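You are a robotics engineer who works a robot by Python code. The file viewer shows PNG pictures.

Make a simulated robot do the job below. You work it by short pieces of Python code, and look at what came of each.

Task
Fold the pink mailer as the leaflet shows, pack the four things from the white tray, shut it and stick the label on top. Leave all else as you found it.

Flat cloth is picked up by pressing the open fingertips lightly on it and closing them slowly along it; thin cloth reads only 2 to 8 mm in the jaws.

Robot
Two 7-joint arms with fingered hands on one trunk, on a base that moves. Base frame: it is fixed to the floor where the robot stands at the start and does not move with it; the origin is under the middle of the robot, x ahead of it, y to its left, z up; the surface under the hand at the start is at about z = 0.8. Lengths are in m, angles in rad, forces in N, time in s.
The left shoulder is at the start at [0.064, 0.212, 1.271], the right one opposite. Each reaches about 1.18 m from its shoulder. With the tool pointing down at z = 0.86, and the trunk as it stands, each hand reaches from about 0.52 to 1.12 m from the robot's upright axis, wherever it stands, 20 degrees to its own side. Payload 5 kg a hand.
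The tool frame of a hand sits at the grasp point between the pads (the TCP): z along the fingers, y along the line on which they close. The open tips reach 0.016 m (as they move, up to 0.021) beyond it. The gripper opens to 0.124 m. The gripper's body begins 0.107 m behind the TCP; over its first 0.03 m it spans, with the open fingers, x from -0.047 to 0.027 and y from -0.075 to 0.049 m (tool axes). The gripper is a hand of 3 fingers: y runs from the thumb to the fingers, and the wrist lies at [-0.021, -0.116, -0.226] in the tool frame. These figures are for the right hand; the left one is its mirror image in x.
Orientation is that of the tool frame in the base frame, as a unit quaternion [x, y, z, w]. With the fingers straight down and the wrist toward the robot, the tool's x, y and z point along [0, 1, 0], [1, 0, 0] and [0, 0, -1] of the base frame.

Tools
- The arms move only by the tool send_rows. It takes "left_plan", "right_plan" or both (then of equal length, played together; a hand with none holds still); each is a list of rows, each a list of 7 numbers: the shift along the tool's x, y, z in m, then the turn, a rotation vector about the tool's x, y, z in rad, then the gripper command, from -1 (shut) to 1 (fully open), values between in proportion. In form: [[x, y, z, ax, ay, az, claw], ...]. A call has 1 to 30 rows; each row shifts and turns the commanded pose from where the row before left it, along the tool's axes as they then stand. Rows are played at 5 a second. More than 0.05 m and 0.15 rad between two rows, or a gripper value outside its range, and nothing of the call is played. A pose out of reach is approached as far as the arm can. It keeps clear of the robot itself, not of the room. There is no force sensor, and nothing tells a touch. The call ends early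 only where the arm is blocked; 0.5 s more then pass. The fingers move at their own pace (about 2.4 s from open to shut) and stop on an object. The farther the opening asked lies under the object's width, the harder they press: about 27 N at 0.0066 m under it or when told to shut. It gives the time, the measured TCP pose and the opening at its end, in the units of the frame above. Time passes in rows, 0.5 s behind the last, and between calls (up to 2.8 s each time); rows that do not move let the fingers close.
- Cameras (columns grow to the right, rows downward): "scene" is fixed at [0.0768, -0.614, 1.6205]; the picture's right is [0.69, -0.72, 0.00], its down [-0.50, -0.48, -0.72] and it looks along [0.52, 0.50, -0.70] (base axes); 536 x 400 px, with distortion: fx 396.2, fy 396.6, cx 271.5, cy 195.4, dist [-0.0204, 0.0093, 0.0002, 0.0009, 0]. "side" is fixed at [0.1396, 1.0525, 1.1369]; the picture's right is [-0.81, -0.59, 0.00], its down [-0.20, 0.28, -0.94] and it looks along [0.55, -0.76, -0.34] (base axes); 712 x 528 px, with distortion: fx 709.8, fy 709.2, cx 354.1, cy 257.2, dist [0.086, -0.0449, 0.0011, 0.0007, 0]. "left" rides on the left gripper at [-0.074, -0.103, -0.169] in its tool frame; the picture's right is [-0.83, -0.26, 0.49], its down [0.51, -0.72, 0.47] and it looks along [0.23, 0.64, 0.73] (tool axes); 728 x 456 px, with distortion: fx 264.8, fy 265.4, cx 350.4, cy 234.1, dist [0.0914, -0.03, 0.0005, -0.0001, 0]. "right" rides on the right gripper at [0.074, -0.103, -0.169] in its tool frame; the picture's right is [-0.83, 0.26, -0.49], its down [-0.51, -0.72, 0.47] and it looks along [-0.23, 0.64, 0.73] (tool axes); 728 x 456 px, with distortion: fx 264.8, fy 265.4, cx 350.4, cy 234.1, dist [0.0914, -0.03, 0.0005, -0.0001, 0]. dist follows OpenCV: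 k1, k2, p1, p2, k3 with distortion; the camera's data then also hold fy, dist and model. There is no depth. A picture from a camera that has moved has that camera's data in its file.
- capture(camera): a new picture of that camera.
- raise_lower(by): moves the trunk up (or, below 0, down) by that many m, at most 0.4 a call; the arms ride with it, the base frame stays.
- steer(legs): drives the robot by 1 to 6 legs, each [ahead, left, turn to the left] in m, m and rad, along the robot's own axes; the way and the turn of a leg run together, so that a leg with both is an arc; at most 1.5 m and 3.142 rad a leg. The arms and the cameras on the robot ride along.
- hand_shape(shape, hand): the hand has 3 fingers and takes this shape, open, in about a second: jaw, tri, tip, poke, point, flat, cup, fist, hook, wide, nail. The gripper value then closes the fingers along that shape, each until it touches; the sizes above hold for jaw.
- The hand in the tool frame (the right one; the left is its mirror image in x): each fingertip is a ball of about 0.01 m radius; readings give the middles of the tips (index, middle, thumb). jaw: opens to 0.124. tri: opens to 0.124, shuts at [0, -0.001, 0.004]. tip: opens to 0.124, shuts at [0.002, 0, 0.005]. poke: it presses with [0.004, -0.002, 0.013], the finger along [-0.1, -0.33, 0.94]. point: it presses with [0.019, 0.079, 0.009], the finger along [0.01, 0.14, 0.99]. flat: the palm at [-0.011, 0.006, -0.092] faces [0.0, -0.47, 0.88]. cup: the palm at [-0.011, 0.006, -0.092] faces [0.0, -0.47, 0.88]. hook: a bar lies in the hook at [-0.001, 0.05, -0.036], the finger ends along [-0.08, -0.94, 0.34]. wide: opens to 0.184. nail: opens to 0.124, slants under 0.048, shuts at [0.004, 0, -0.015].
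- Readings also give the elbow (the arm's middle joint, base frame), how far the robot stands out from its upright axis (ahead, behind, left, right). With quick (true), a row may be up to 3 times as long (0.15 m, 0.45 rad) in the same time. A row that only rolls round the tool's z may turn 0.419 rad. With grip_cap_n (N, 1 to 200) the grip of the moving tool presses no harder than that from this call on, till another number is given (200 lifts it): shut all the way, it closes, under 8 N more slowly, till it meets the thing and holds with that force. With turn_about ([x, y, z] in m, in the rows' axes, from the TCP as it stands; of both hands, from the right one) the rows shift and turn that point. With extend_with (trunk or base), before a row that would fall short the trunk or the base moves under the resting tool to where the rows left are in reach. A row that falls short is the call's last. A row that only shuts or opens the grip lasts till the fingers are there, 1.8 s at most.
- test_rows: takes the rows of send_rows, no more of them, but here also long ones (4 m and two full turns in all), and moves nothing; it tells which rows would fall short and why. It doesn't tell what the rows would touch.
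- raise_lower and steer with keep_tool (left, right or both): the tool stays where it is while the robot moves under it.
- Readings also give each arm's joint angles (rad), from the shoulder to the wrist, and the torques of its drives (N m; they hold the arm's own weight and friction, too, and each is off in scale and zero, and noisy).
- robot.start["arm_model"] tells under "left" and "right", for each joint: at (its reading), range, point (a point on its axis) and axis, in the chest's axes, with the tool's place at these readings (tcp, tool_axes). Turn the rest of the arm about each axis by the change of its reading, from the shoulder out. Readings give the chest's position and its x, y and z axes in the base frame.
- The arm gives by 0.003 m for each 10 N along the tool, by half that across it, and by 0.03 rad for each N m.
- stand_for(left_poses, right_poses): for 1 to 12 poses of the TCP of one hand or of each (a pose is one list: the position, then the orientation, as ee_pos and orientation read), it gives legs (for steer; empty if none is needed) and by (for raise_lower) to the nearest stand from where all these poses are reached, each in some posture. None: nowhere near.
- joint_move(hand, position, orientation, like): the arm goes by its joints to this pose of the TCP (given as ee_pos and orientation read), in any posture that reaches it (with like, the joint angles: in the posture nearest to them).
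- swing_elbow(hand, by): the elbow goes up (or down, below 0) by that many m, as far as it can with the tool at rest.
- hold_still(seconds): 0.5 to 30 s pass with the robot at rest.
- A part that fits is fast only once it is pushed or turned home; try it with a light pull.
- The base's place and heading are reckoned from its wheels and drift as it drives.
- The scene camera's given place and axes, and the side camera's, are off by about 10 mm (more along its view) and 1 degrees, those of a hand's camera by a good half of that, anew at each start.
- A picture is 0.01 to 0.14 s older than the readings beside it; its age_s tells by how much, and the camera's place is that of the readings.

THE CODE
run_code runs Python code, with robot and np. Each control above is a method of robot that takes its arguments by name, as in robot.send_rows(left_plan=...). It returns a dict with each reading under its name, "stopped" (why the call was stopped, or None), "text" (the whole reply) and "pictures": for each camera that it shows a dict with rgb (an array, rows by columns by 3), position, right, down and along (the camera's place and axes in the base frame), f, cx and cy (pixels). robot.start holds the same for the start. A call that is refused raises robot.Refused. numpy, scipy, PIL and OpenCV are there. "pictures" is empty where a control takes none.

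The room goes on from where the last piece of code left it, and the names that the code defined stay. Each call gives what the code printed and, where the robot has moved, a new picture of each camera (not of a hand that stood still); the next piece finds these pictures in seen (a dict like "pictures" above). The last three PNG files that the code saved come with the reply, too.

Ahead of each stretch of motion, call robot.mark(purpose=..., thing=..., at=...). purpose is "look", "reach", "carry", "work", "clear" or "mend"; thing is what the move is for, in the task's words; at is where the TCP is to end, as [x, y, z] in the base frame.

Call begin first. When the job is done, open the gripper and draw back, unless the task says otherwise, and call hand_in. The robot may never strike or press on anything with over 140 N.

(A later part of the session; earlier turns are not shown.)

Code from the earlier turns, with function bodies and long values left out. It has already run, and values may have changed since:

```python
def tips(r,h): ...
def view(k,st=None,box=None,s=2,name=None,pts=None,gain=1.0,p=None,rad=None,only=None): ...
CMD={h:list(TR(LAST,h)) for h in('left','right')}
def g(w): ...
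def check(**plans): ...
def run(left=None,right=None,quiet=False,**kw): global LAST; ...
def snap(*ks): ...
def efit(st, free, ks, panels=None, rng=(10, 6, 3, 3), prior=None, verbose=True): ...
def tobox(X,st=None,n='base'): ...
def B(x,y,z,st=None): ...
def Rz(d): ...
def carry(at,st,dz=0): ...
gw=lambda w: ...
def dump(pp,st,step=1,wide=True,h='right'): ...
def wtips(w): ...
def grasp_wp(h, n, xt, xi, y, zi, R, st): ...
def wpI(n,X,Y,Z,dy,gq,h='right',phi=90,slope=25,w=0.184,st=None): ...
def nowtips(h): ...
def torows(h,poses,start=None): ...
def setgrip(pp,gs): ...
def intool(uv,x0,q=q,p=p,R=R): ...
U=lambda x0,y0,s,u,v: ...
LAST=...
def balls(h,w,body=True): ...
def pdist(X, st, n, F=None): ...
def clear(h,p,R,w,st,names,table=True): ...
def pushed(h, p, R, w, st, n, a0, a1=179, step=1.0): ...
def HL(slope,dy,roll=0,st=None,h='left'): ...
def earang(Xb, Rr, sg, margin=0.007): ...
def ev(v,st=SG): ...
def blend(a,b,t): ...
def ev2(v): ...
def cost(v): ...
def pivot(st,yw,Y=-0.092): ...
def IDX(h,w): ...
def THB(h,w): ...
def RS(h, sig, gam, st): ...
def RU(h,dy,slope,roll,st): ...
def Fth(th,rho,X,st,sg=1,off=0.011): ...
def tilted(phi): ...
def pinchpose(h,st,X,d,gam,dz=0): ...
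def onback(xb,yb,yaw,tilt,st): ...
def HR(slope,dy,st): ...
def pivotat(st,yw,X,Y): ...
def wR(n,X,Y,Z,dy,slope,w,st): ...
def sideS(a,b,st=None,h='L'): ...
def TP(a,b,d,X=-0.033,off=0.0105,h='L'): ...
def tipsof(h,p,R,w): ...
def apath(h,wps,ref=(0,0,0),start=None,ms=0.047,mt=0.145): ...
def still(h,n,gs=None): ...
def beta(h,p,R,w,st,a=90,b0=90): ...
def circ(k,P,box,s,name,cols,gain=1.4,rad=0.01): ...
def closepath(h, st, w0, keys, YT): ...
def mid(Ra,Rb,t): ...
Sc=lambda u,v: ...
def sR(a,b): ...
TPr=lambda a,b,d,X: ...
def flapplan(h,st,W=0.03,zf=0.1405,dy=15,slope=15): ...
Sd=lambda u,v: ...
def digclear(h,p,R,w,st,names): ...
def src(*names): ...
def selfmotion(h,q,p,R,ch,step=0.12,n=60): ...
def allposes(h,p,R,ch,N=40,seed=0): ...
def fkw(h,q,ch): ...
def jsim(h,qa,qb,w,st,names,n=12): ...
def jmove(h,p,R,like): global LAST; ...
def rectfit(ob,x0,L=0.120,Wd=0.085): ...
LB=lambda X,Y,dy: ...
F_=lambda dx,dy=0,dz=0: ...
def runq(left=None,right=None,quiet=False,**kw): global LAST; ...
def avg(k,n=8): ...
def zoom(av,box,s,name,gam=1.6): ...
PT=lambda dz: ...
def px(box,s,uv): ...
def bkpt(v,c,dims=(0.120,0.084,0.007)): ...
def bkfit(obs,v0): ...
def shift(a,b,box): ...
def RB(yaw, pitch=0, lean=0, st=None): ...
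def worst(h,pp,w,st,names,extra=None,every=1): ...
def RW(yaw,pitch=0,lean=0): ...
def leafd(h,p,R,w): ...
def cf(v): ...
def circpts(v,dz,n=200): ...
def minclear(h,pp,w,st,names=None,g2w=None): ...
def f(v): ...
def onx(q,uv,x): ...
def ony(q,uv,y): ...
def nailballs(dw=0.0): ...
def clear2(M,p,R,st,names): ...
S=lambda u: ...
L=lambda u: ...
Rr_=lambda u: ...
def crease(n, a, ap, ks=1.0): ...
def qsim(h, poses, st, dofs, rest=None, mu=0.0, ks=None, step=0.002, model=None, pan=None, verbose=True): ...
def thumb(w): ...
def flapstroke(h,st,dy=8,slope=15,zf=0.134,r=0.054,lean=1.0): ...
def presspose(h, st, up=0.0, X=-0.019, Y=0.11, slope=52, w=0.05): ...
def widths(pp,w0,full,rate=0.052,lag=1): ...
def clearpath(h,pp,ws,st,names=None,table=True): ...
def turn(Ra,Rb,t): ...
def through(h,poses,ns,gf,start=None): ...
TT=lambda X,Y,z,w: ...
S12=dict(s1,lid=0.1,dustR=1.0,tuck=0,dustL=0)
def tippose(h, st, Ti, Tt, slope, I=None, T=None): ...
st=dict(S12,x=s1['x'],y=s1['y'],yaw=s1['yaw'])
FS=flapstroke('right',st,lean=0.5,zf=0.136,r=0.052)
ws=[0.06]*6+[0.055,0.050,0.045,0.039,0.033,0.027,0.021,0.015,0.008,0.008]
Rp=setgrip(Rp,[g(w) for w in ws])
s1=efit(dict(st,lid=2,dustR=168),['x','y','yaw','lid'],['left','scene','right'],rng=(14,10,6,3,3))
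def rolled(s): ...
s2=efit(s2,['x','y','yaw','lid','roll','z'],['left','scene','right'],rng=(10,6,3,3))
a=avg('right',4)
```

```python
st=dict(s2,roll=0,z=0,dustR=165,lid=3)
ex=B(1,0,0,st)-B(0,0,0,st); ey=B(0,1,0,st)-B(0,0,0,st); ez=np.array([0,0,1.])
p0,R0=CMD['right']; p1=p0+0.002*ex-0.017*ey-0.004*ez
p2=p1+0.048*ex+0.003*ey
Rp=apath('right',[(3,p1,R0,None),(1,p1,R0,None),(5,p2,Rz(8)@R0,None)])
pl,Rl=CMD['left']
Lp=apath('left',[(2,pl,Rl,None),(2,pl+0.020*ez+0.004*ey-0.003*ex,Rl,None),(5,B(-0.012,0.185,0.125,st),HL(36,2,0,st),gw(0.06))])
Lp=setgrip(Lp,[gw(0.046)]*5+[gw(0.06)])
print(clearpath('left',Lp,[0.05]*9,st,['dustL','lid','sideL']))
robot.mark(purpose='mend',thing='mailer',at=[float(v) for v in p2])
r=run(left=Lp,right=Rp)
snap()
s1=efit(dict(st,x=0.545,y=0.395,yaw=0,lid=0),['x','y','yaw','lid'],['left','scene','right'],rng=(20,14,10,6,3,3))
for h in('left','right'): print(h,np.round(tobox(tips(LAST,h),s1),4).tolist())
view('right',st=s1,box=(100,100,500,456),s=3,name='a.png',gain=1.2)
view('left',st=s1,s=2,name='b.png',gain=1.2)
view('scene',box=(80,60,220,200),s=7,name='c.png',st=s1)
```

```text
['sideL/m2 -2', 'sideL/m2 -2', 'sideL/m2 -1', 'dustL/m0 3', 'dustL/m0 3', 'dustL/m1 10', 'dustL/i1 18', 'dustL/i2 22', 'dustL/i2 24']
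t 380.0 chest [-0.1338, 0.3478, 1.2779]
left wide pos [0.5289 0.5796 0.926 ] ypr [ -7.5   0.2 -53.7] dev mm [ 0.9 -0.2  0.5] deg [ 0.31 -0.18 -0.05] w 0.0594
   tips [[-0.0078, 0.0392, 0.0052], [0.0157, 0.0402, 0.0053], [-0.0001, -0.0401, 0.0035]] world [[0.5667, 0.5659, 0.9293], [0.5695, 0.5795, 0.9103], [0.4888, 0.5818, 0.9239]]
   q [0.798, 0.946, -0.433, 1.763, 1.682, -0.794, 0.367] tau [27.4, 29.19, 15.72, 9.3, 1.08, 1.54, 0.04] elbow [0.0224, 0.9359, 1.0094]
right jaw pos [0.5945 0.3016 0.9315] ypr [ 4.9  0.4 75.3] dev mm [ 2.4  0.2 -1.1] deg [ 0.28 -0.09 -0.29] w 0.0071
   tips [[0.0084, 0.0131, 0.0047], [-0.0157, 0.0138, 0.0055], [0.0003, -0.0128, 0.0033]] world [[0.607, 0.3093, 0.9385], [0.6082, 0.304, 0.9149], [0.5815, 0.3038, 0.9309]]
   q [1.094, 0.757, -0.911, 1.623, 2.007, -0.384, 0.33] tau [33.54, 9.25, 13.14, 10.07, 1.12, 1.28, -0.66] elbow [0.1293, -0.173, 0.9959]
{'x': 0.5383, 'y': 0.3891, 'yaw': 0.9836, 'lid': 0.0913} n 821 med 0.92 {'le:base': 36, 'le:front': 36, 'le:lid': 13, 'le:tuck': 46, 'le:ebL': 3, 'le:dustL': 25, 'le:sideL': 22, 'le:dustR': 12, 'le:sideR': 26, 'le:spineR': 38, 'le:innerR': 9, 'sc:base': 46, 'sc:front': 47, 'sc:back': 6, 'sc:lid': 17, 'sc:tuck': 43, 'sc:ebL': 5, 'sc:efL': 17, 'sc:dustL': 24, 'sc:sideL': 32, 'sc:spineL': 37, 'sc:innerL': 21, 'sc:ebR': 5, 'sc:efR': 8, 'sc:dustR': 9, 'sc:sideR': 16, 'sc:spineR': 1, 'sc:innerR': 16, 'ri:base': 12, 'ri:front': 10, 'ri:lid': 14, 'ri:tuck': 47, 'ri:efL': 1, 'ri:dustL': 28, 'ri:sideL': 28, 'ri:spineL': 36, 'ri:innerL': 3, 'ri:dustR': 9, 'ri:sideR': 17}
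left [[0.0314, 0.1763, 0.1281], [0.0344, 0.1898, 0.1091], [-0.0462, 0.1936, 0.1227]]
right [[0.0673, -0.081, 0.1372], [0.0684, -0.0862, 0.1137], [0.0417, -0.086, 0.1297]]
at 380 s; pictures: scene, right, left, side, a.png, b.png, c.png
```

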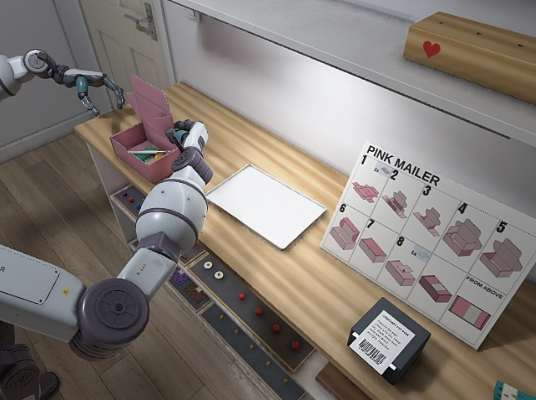

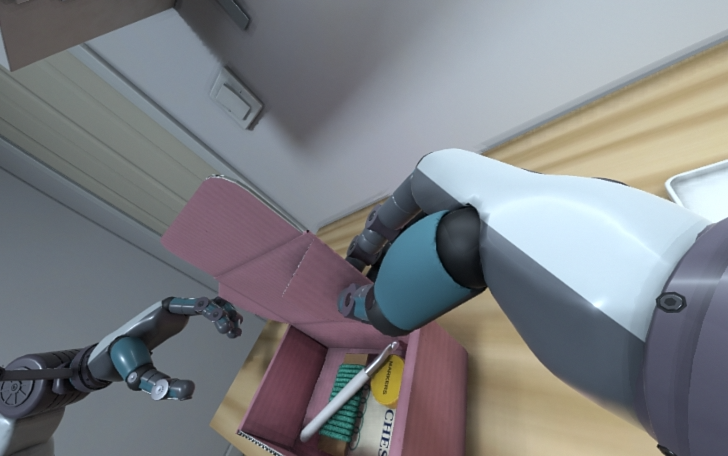

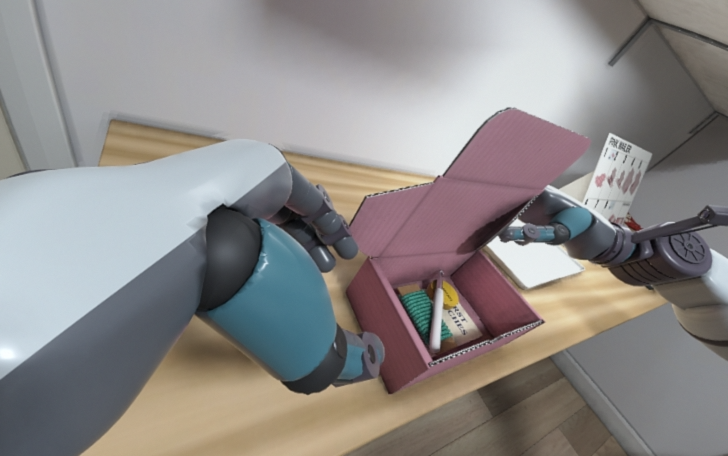

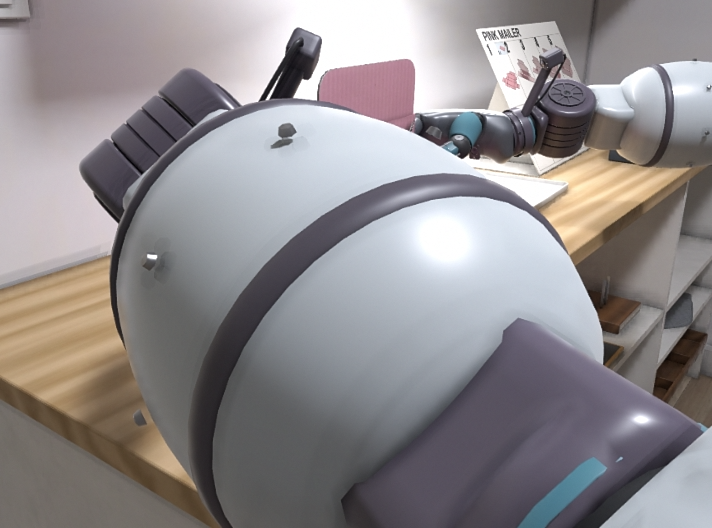

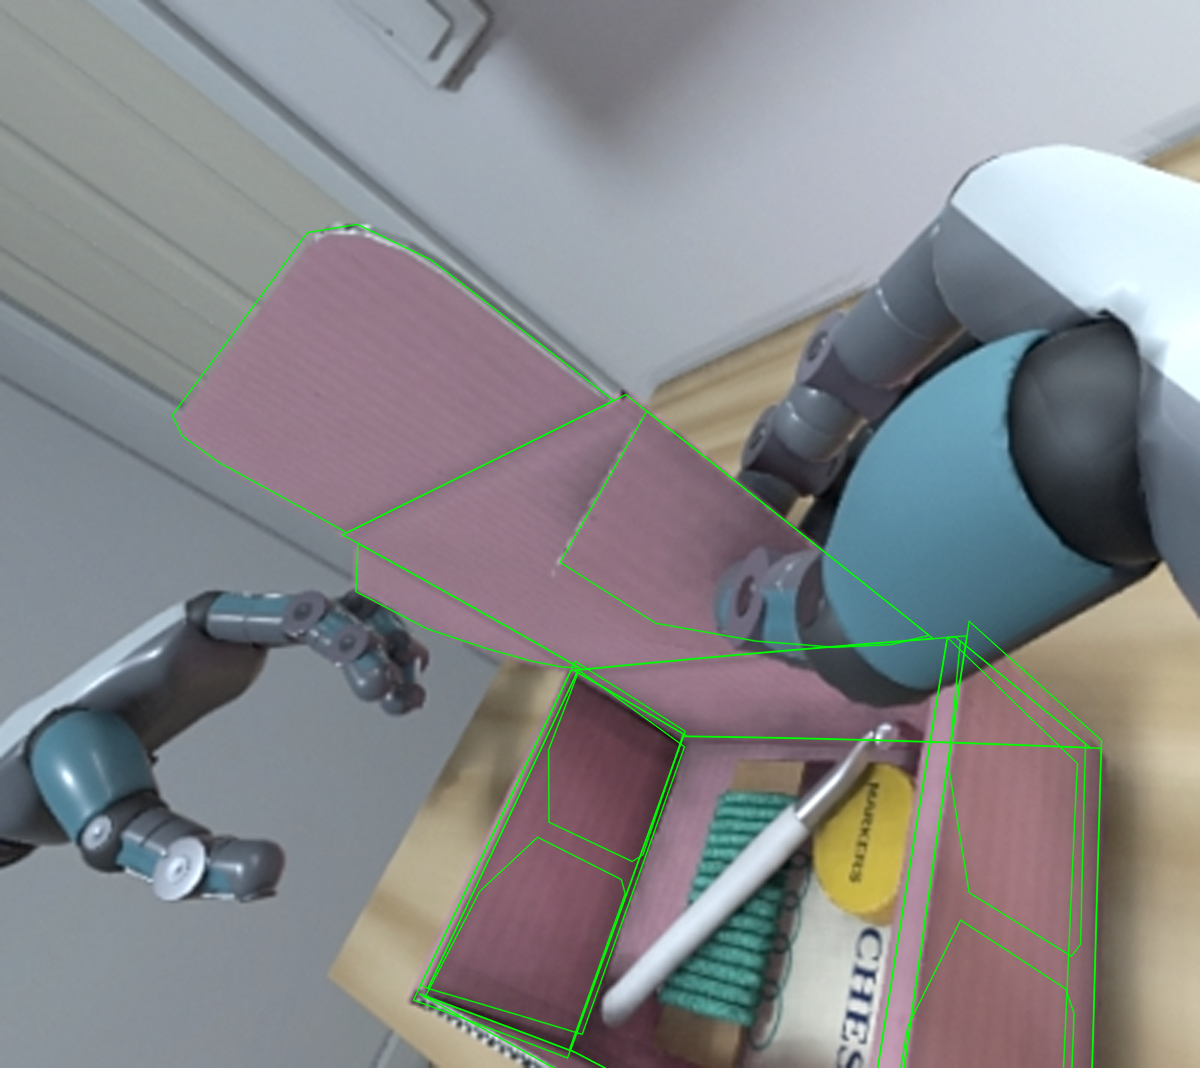

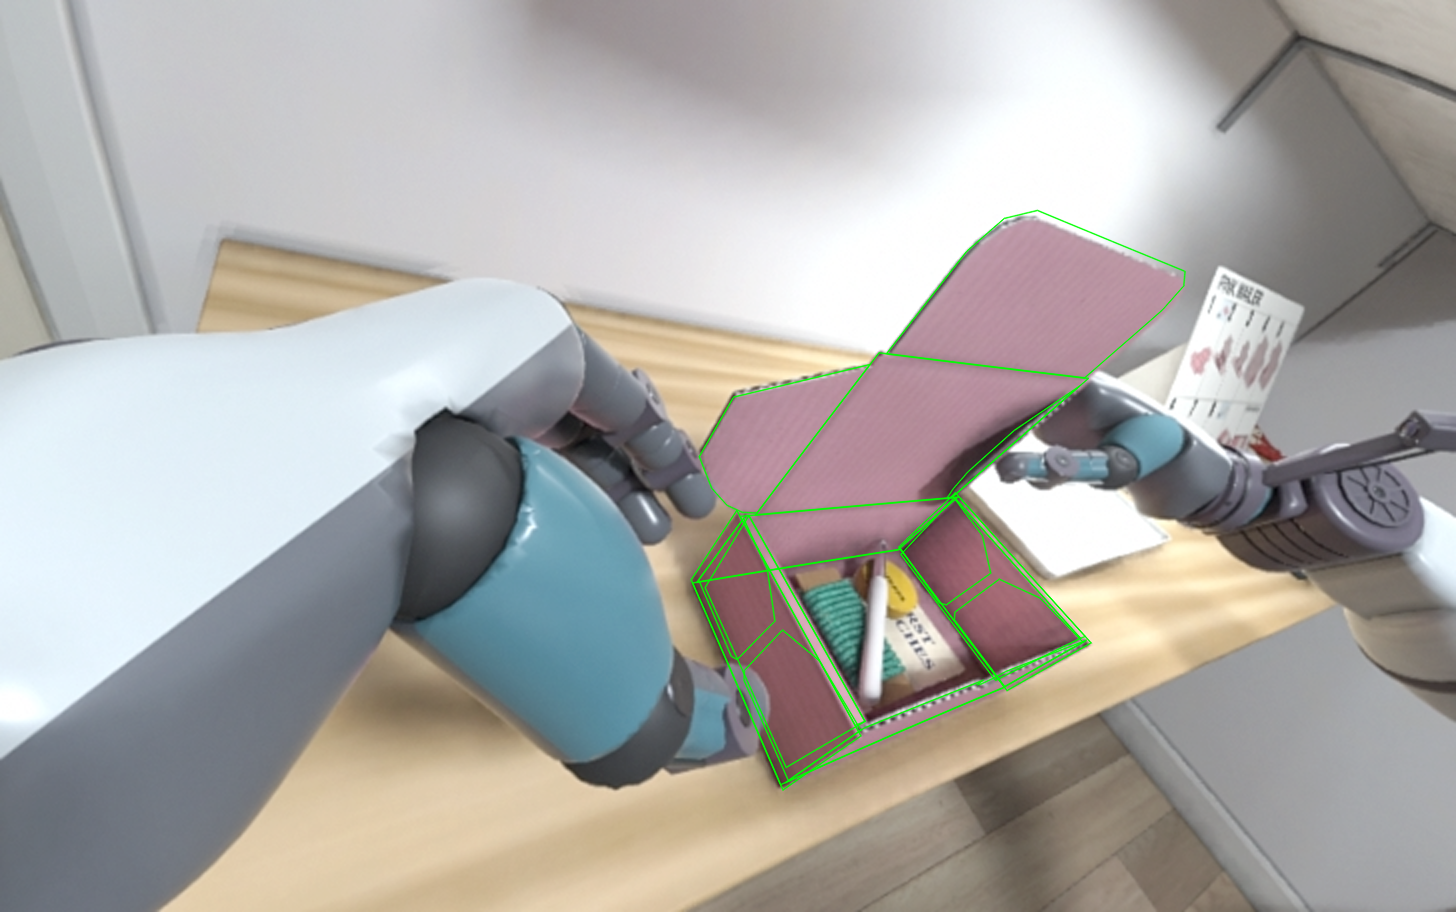

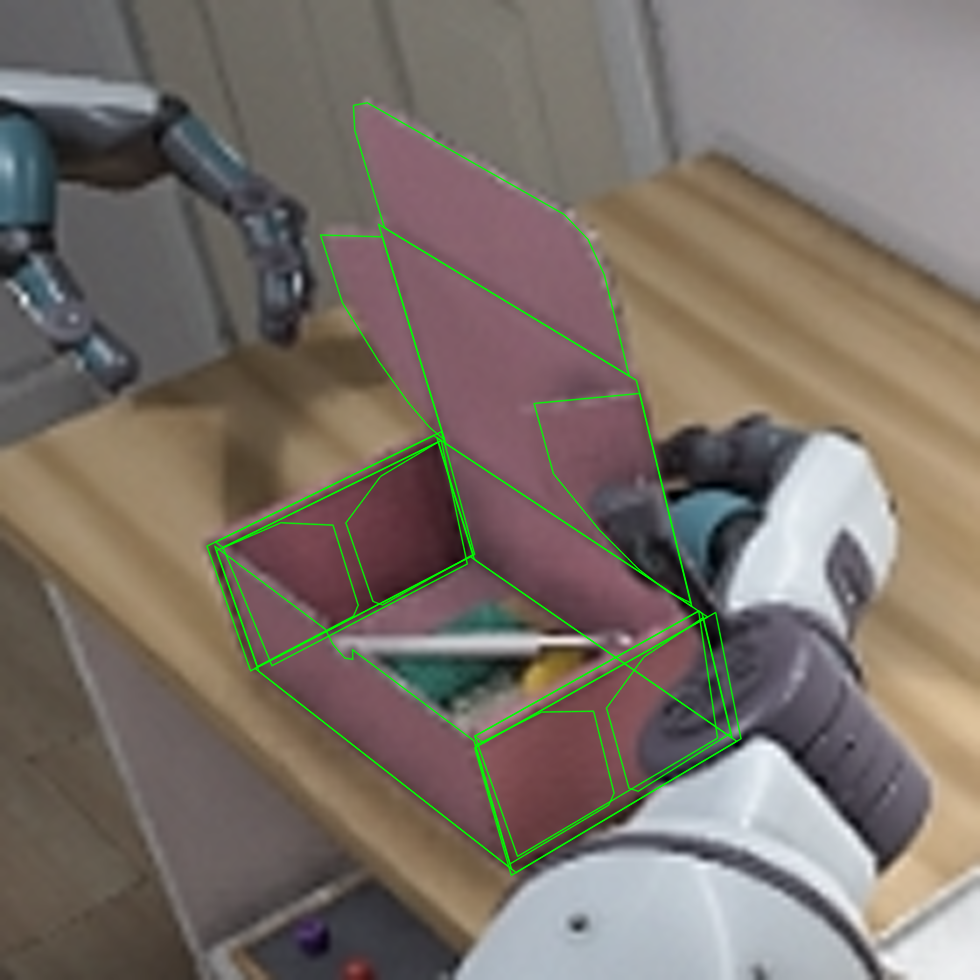

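```python
st=dict(s1,lid=0.1,dustR=88); SG=ST=st
ex=B(1,0,0,st)-B(0,0,0,st); ey=B(0,1,0,st)-B(0,0,0,st)
IR=np.array([0.0086,0.0329,0.0049]); TRt=np.array([0.0,-0.034,0.0037])
ph,Rh=tippose('right',st,(0.0115,-0.122,0.101),(-0.0555,-0.128,0.1045),48,IR,TRt)
p0,R0=CMD['right']
Rp=apath('right',[(1,p0-0.002*ex-0.001*ey,R0,None),(2,p0-0.010*ex-0.022*ey,R0,None),(2,p0-0.020*ex-0.052*ey,turn(R0,Rh,0.15),None),(5,ph,Rh,None)]); Rp=setgrip(Rp,[g(0.046)])
print(clearpath('right',Rp,widths(Rp,0.007,0.124),st,['dustR','lid','sideR']))
FL=flapstroke('left',st,lean=0.5,zf=0.138,r=0.052); Rfl=FL[0][1]; pl,Rl=CMD['left']
Lp=apath('left',[(4,B(0.035,0.212,0.132,st),turn(Rl,Rfl,0.6),None),(6,B(0.084,0.195,0.138,st)-Rfl@thumb(0.06),Rfl,None)])
print(clearpath('left',Lp,[0.06]*len(Lp),st,['dustL','lid']))
check(left=Lp+[(p,R,gw(w)) for p,R,w in FL[1:]],right=Rp)
robot.mark(purpose='clear',thing='right dust flap of the mailer',at=[float(v) for v in ph])
r=run(left=Lp,right=Rp)
snap()
s1=efit(st,['x','y','yaw','lid','dustR'],['left','scene','right'],rng=(14,10,6,3,3))
for h in('left','right'): print(h,np.round(tobox(tips(LAST,h),s1),4).tolist())
view('right',st=s1,s=2,name='a.png',gain=1.2)
view('left',st=s1,s=2,name='b.png',gain=1.2)
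view('scene',box=(80,60,220,200),s=7,name='c.png',st=s1)
```

```text
['dustR/t2 -10', 'dustR/t2 -10', 'dustR/i2 -1', 'dustR/i2 13', 'dustR/i2 24', 'dustR/i2 22', 'dustR/i2 19', 'dustR/i2 16', 'dustR/i2 13', 'dustR/i2 12']
['dustL/i2 16', 'dustL/i2 18', 'dustL/i2 24', 'dustL/i2 30', 'dustL/i2 37', 'dustL/t2 46', 'dustL/t2 35', 'dustL/t2 29', 'dustL/t2 30', 'dustL/t2 32']
left rows 18 max step 0.045 turn 0.065 ik err 0.0000 margin 0.79 elbow [0.08 0.78 0.89] q [ 0.82  0.51 -0.29  1.59  1.65 -0.88  0.38]
right rows 18 max step 0.019 turn 0.130 ik err 0.0000 margin 0.56 elbow [ 0.12 -0.23  1.08] q [ 1.27  0.94 -1.09  1.95  1.02 -0.77  1.24]
every row is in reach
left fingertips at the last pose, as now bent (base frame): [[0.628, 0.439, 0.945], [0.63, 0.445, 0.923], [0.55, 0.452, 0.938]]
right fingertips at the last pose, as now bent (base frame): [[0.533, 0.268, 0.904], [0.532, 0.25, 0.887], [0.505, 0.26, 0.903]]
t 382.7 chest [-0.1344, 0.3463, 1.2805]
left wide pos [0.6607 0.5848 0.9397] ypr [ -6.   -1.2 -74.9] dev mm [1.3 0.4 0.2] deg [ 0.16  0.29 -0.06] w 0.0594
   tips [[-0.0078, 0.0392, 0.0052], [0.0157, 0.0402, 0.0053], [0.0003, -0.0412, 0.0049]] world [[0.6988, 0.573, 0.9457], [0.7004, 0.5788, 0.9229], [0.6192, 0.5853, 0.9384]]
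   q [1.012, 0.639, -0.375, 1.23, 1.983, -0.991, 0.098] tau [36.59, 22.97, 12.48, 12.83, 1.68, 0.76, -0.13] elbow [0.1324, 0.8318, 0.9611]
right jaw pos [0.5206 0.2597 0.902 ] ypr [-6.1 -9.  41. ] dev mm [ 1.5  2.  -1.6] deg [ 0.06 -0.27 -0.05] w 0.0428
   tips [[0.0083, 0.0324, 0.0053], [-0.0164, 0.0323, 0.0047], [0.0, -0.0345, 0.0044]] world [[0.553, 0.2694, 0.8996], [0.551, 0.2504, 0.8839], [0.486, 0.2627, 0.9028]]
   q [1.381, 0.965, -1.246, 1.944, 1.014, -0.689, 1.307] tau [32.31, 7.16, 13.77, 6.2, 0.03, 2.22, -0.75] elbow [0.132, -0.2394, 1.1082]
{'x': 0.5426, 'y': 0.3911, 'yaw': 0.4831, 'lid': 1.8585, 'dustR': 107.9894} n 589 med 1.02 {'le:back': 11, 'le:lid': 59, 'le:tuck': 26, 'le:dustL': 39, 'le:dustR': 31, 'le:sideR': 20, 'le:spineR': 19, 'le:innerR': 7, 'sc:base': 10, 'sc:front': 19, 'sc:back': 5, 'sc:lid': 11, 'sc:tuck': 43, 'sc:ebL': 3, 'sc:efL': 17, 'sc:dustL': 21, 'sc:sideL': 31, 'sc:spineL': 33, 'sc:innerL': 21, 'sc:ebR': 7, 'sc:dustR': 8, 'sc:sideR': 4, 'sc:innerR': 2, 'ri:base': 13, 'ri:front': 1, 'ri:lid': 19, 'ri:tuck': 14, 'ri:dustL': 24, 'ri:sideL': 21, 'ri:spineL': 18, 'ri:dustR': 17, 'ri:sideR': 15}
left [[0.1577, 0.1805, 0.1444], [0.1594, 0.1864, 0.1217], [0.0783, 0.1935, 0.1371]]
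right [[0.0094, -0.1218, 0.0984], [0.0072, -0.1408, 0.0827], [-0.0577, -0.128, 0.1016]]
at 383 s; pictures: scene, right, left, side, a.png, b.png, c.png
```

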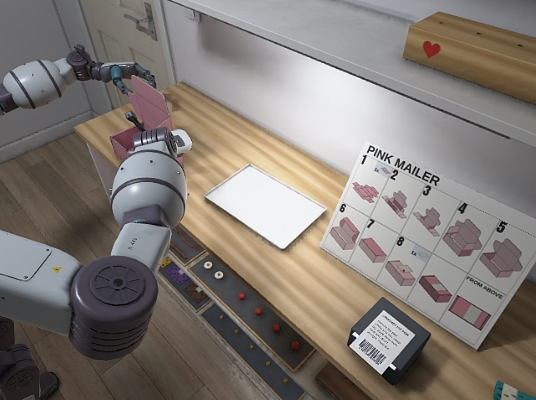

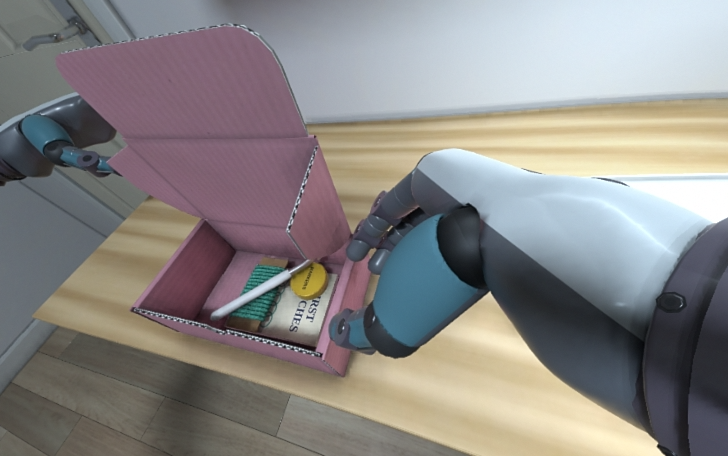

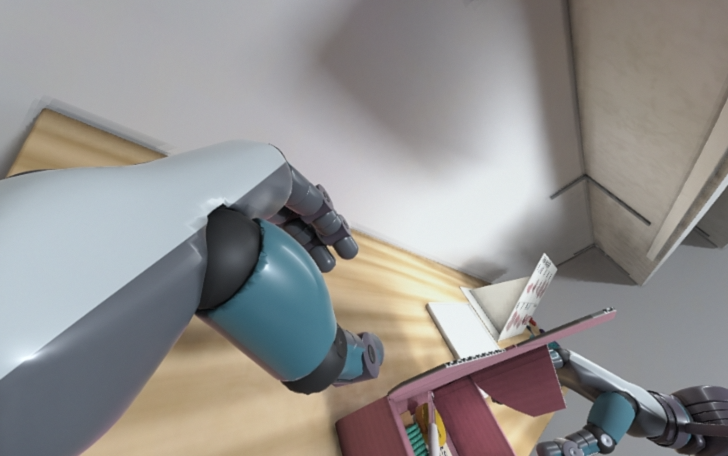

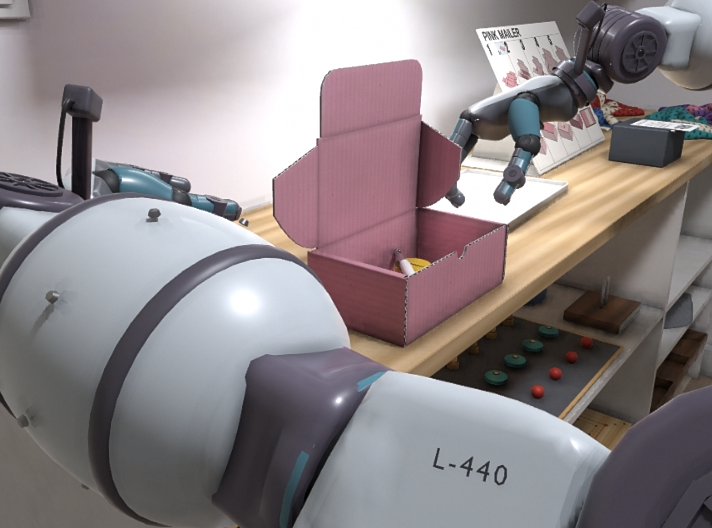

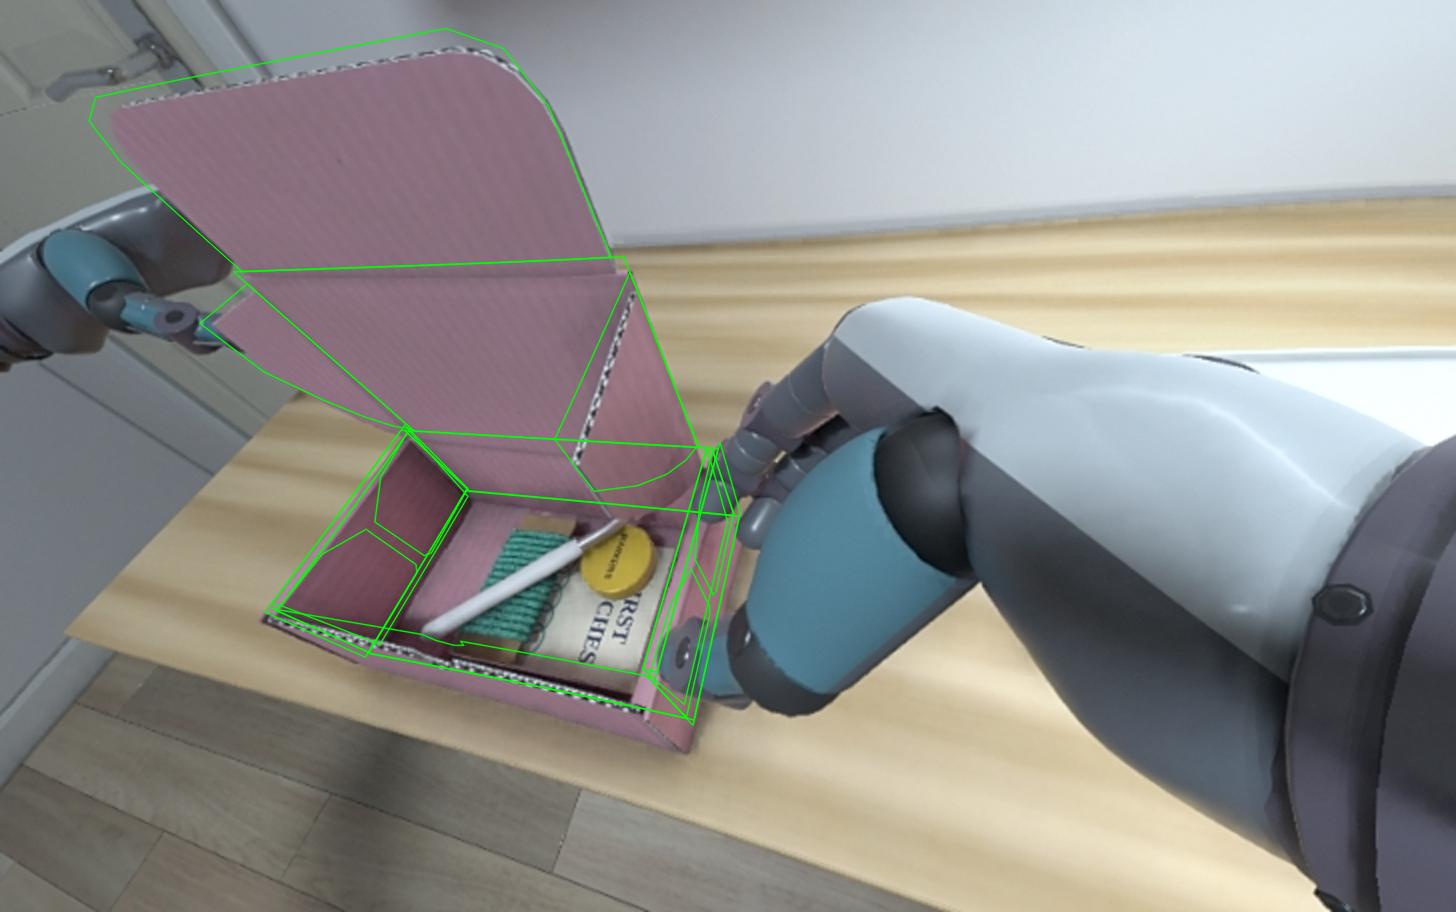

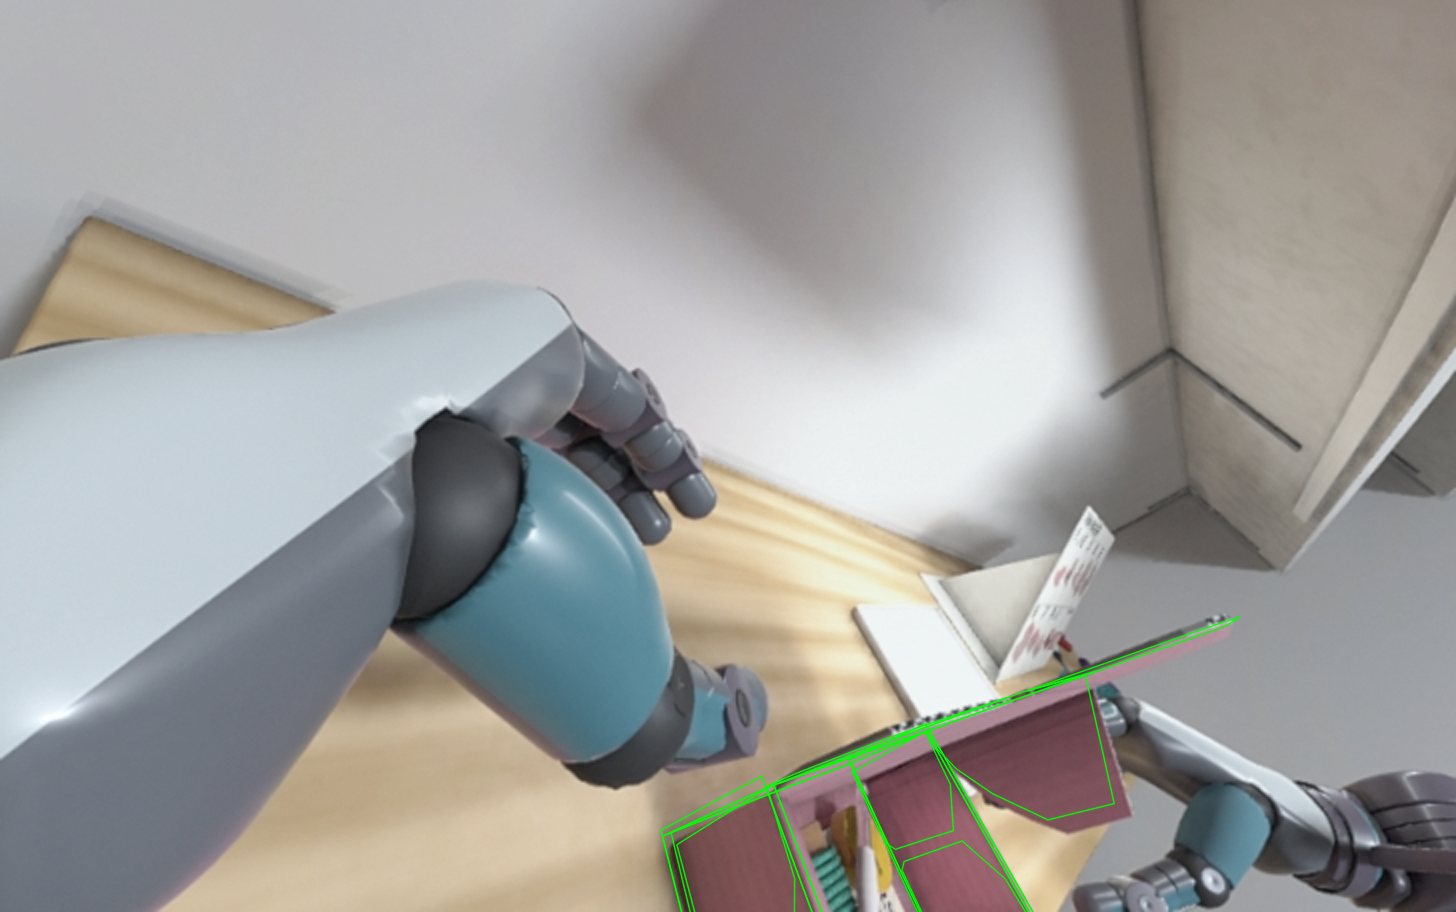

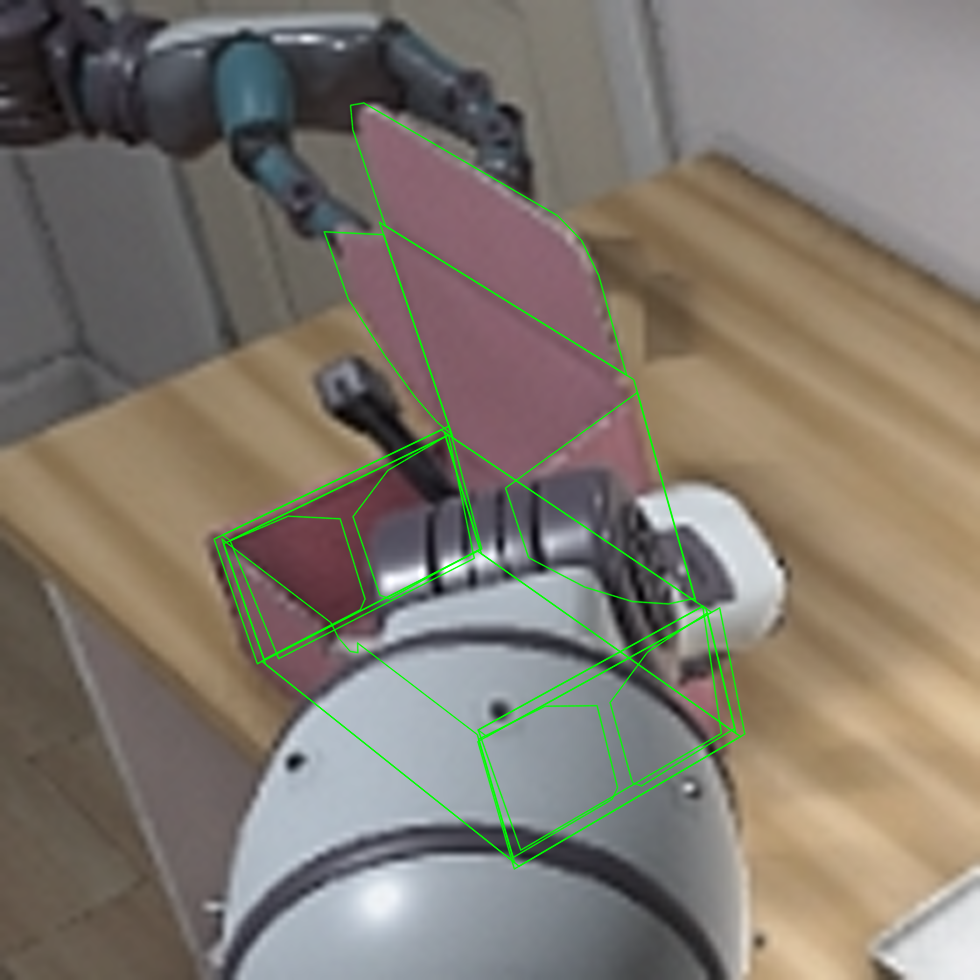

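```python
snap()
print(st)
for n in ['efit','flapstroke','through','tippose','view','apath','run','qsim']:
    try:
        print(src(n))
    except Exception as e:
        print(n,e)
```

```text
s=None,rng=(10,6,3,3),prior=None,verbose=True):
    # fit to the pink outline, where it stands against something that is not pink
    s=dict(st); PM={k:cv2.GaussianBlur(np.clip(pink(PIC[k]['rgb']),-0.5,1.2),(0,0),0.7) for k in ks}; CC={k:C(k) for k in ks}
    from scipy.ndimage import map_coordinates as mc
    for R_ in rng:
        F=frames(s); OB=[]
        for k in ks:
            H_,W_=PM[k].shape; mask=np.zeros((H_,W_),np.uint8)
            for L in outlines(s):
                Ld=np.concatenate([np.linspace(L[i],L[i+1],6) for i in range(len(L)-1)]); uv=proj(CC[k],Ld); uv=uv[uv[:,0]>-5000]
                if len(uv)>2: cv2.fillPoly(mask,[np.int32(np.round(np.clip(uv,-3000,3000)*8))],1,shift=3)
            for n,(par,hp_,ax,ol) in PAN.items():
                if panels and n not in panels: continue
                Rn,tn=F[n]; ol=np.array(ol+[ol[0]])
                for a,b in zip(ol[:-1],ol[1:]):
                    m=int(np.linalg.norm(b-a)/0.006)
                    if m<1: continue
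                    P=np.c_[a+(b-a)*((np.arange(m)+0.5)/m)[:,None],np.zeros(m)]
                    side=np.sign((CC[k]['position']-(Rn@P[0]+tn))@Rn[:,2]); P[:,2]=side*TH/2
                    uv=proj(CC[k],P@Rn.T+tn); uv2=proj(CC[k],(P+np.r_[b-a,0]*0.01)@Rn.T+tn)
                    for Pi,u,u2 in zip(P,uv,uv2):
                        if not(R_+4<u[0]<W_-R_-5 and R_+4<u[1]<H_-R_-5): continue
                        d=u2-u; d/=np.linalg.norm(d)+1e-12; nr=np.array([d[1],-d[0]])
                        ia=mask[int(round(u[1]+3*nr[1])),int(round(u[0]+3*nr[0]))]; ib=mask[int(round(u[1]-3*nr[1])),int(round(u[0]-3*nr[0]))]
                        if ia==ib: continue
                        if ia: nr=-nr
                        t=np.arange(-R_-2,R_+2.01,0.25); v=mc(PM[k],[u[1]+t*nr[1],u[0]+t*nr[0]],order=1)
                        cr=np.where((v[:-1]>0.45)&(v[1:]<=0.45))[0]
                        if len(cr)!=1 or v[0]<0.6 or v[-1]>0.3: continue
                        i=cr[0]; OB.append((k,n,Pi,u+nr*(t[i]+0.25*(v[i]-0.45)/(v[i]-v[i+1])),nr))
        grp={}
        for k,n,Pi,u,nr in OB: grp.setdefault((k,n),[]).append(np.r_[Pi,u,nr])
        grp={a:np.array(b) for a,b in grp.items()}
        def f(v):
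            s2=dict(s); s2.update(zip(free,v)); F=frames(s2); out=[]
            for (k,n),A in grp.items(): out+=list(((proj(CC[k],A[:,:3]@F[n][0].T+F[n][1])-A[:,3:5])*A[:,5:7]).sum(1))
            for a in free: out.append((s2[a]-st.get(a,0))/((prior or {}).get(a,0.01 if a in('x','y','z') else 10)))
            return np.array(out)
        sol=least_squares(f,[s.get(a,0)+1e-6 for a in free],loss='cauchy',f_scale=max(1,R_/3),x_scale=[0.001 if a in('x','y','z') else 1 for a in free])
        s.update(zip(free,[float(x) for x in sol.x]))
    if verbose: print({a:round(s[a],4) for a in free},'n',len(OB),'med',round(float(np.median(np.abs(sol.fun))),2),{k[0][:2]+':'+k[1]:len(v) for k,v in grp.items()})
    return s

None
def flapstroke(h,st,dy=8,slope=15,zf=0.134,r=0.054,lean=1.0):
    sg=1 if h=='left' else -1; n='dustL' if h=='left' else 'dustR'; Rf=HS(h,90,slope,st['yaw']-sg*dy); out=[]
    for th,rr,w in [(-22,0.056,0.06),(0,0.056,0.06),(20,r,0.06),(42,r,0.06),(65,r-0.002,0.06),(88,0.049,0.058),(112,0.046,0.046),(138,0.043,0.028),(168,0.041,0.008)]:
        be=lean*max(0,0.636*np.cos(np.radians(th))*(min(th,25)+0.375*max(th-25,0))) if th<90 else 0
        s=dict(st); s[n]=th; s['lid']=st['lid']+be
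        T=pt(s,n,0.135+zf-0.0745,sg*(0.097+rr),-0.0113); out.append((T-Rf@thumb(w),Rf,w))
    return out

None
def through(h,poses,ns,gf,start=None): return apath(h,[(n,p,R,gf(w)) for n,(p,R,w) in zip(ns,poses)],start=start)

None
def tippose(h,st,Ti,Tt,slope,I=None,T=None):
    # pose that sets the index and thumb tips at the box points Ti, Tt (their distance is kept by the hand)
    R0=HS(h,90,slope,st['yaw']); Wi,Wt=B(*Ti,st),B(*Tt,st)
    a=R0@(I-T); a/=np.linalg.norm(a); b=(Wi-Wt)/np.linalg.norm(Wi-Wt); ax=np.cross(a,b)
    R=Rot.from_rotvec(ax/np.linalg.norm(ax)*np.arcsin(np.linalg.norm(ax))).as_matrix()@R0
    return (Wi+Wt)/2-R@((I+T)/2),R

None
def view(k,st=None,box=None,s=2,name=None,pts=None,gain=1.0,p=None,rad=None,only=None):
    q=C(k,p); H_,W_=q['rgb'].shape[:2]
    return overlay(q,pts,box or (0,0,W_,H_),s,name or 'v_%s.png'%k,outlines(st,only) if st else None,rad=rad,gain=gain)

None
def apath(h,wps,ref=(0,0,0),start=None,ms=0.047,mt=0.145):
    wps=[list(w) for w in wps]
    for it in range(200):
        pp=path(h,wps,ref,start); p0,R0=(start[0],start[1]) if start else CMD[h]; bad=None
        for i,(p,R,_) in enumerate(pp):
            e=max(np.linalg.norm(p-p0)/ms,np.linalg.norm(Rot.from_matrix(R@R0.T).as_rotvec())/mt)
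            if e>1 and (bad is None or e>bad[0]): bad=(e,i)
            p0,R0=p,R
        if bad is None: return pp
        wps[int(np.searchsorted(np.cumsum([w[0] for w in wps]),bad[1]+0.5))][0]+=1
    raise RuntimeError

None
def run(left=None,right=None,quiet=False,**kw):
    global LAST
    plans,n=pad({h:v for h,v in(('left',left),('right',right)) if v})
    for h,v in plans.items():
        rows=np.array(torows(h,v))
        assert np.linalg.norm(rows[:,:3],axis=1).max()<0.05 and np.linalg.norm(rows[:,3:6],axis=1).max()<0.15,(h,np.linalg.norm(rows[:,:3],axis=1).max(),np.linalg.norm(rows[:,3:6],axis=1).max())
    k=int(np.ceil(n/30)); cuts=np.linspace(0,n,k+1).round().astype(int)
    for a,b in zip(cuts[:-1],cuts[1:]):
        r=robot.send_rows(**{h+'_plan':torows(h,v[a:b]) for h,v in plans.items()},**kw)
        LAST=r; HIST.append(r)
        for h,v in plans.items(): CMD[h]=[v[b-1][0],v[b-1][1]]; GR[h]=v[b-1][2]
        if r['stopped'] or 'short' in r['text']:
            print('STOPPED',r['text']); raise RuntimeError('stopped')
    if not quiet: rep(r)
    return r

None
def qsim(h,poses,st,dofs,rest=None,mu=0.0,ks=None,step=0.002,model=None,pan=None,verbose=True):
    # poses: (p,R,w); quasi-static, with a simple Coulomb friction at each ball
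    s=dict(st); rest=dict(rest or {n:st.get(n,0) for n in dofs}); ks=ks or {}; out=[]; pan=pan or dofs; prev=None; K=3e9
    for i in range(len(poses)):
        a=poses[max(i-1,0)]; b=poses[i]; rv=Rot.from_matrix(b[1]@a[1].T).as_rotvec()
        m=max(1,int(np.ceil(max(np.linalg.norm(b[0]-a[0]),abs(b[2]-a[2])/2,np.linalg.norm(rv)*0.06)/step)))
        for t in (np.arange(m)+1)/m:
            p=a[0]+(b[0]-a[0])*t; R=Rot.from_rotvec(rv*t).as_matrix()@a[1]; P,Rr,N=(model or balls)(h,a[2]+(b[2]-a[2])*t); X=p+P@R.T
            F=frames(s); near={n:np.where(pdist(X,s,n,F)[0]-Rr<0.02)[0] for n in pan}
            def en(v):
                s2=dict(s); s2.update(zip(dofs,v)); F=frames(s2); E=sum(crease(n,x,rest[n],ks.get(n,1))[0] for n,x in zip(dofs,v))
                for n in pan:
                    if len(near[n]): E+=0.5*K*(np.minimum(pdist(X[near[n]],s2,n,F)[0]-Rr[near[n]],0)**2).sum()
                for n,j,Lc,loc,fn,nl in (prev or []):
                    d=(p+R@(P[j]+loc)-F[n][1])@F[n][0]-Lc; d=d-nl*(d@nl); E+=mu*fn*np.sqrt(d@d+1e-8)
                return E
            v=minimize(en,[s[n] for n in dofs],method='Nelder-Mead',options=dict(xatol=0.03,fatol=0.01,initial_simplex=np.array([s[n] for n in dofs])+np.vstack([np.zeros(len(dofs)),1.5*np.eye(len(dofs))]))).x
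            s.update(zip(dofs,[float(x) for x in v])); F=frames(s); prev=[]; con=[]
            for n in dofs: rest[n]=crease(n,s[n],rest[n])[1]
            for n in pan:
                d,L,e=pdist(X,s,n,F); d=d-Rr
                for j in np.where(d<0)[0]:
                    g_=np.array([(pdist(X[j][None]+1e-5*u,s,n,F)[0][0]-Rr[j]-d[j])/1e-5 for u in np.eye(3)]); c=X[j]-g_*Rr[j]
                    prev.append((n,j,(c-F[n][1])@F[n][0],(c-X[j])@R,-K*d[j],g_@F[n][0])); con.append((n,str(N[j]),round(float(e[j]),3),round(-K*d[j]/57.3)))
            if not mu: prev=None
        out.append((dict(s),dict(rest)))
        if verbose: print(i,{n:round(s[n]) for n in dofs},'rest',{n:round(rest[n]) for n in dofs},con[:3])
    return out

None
at 383 s; pictures: none, as the robot has not moved
```

```python
print(st)
s0=dict(st); s0.update(x=0.536,y=0.387,yaw=0.0,dustR=100)
s1=efit(s0,['x','y','yaw','lid','dustL','dustR','tuck'],['side','right','left','scene'])
view('side',s1,s=2,name='a.png'); view('scene',s1,s=2,name='b.png'); view('right',s1,s=2,name='c.png')
```

```text
{'x': 0.5383179853459062, 'y': 0.389078530687844, 'yaw': 0.9835509618495507, 'front': 89.76587561908367, 'back': 91.82424852093803, 'ebR': 90, 'lid': 0.1, 'efR': 90, 'efL': 90, 'ebL': 90, 'tilt': 0, 'z': 0, 'roll': 0, 'sideL': 90, 'innerL': 90, 'sideR': 90, 'spineL': 90, 'innerR': 90, 'spineR': 90, 'dustL': 0, 'tuck': 0, 'dustR': 88}
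{'x': 0.5328, 'y': 0.3886, 'yaw': -1.6371, 'lid': -1.0085, 'dustL': -1.1253, 'dustR': 99.1785, 'tuck': 0.9698} n 885 med 0.88 {'si:base': 41, 'si:front': 34, 'si:lid': 2, 'si:tuck': 47, 'si:dustL': 27, 'si:sideL': 10, 'si:spineL': 1, 'si:dustR': 24, 'si:sideR': 30, 'si:spineR': 32, 'si:innerR': 14, 'ri:base': 49, 'ri:front': 47, 'ri:lid': 23, 'ri:tuck': 17, 'ri:efL': 1, 'ri:dustL': 27, 'ri:sideL': 30, 'ri:spineL': 20, 'ri:ebR': 5, 'ri:efR': 2, 'ri:dustR': 18, 'ri:sideR': 22, 'le:lid': 11, 'le:tuck': 43, 'le:dustL': 25, 'le:sideL': 1, 'le:dustR': 26, 'le:sideR': 10, 'le:spineR': 18, 'le:innerR': 7, 'sc:base': 9, 'sc:front': 19, 'sc:lid': 13, 'sc:tuck': 44, 'sc:ebL': 4, 'sc:efL': 17, 'sc:dustL': 22, 'sc:sideL': 29, 'sc:spineL': 34, 'sc:innerL': 19, 'sc:ebR': 1, 'sc:dustR': 6, 'sc:sideR': 4}
at 383 s; pictures: a.png, b.png, c.png
```

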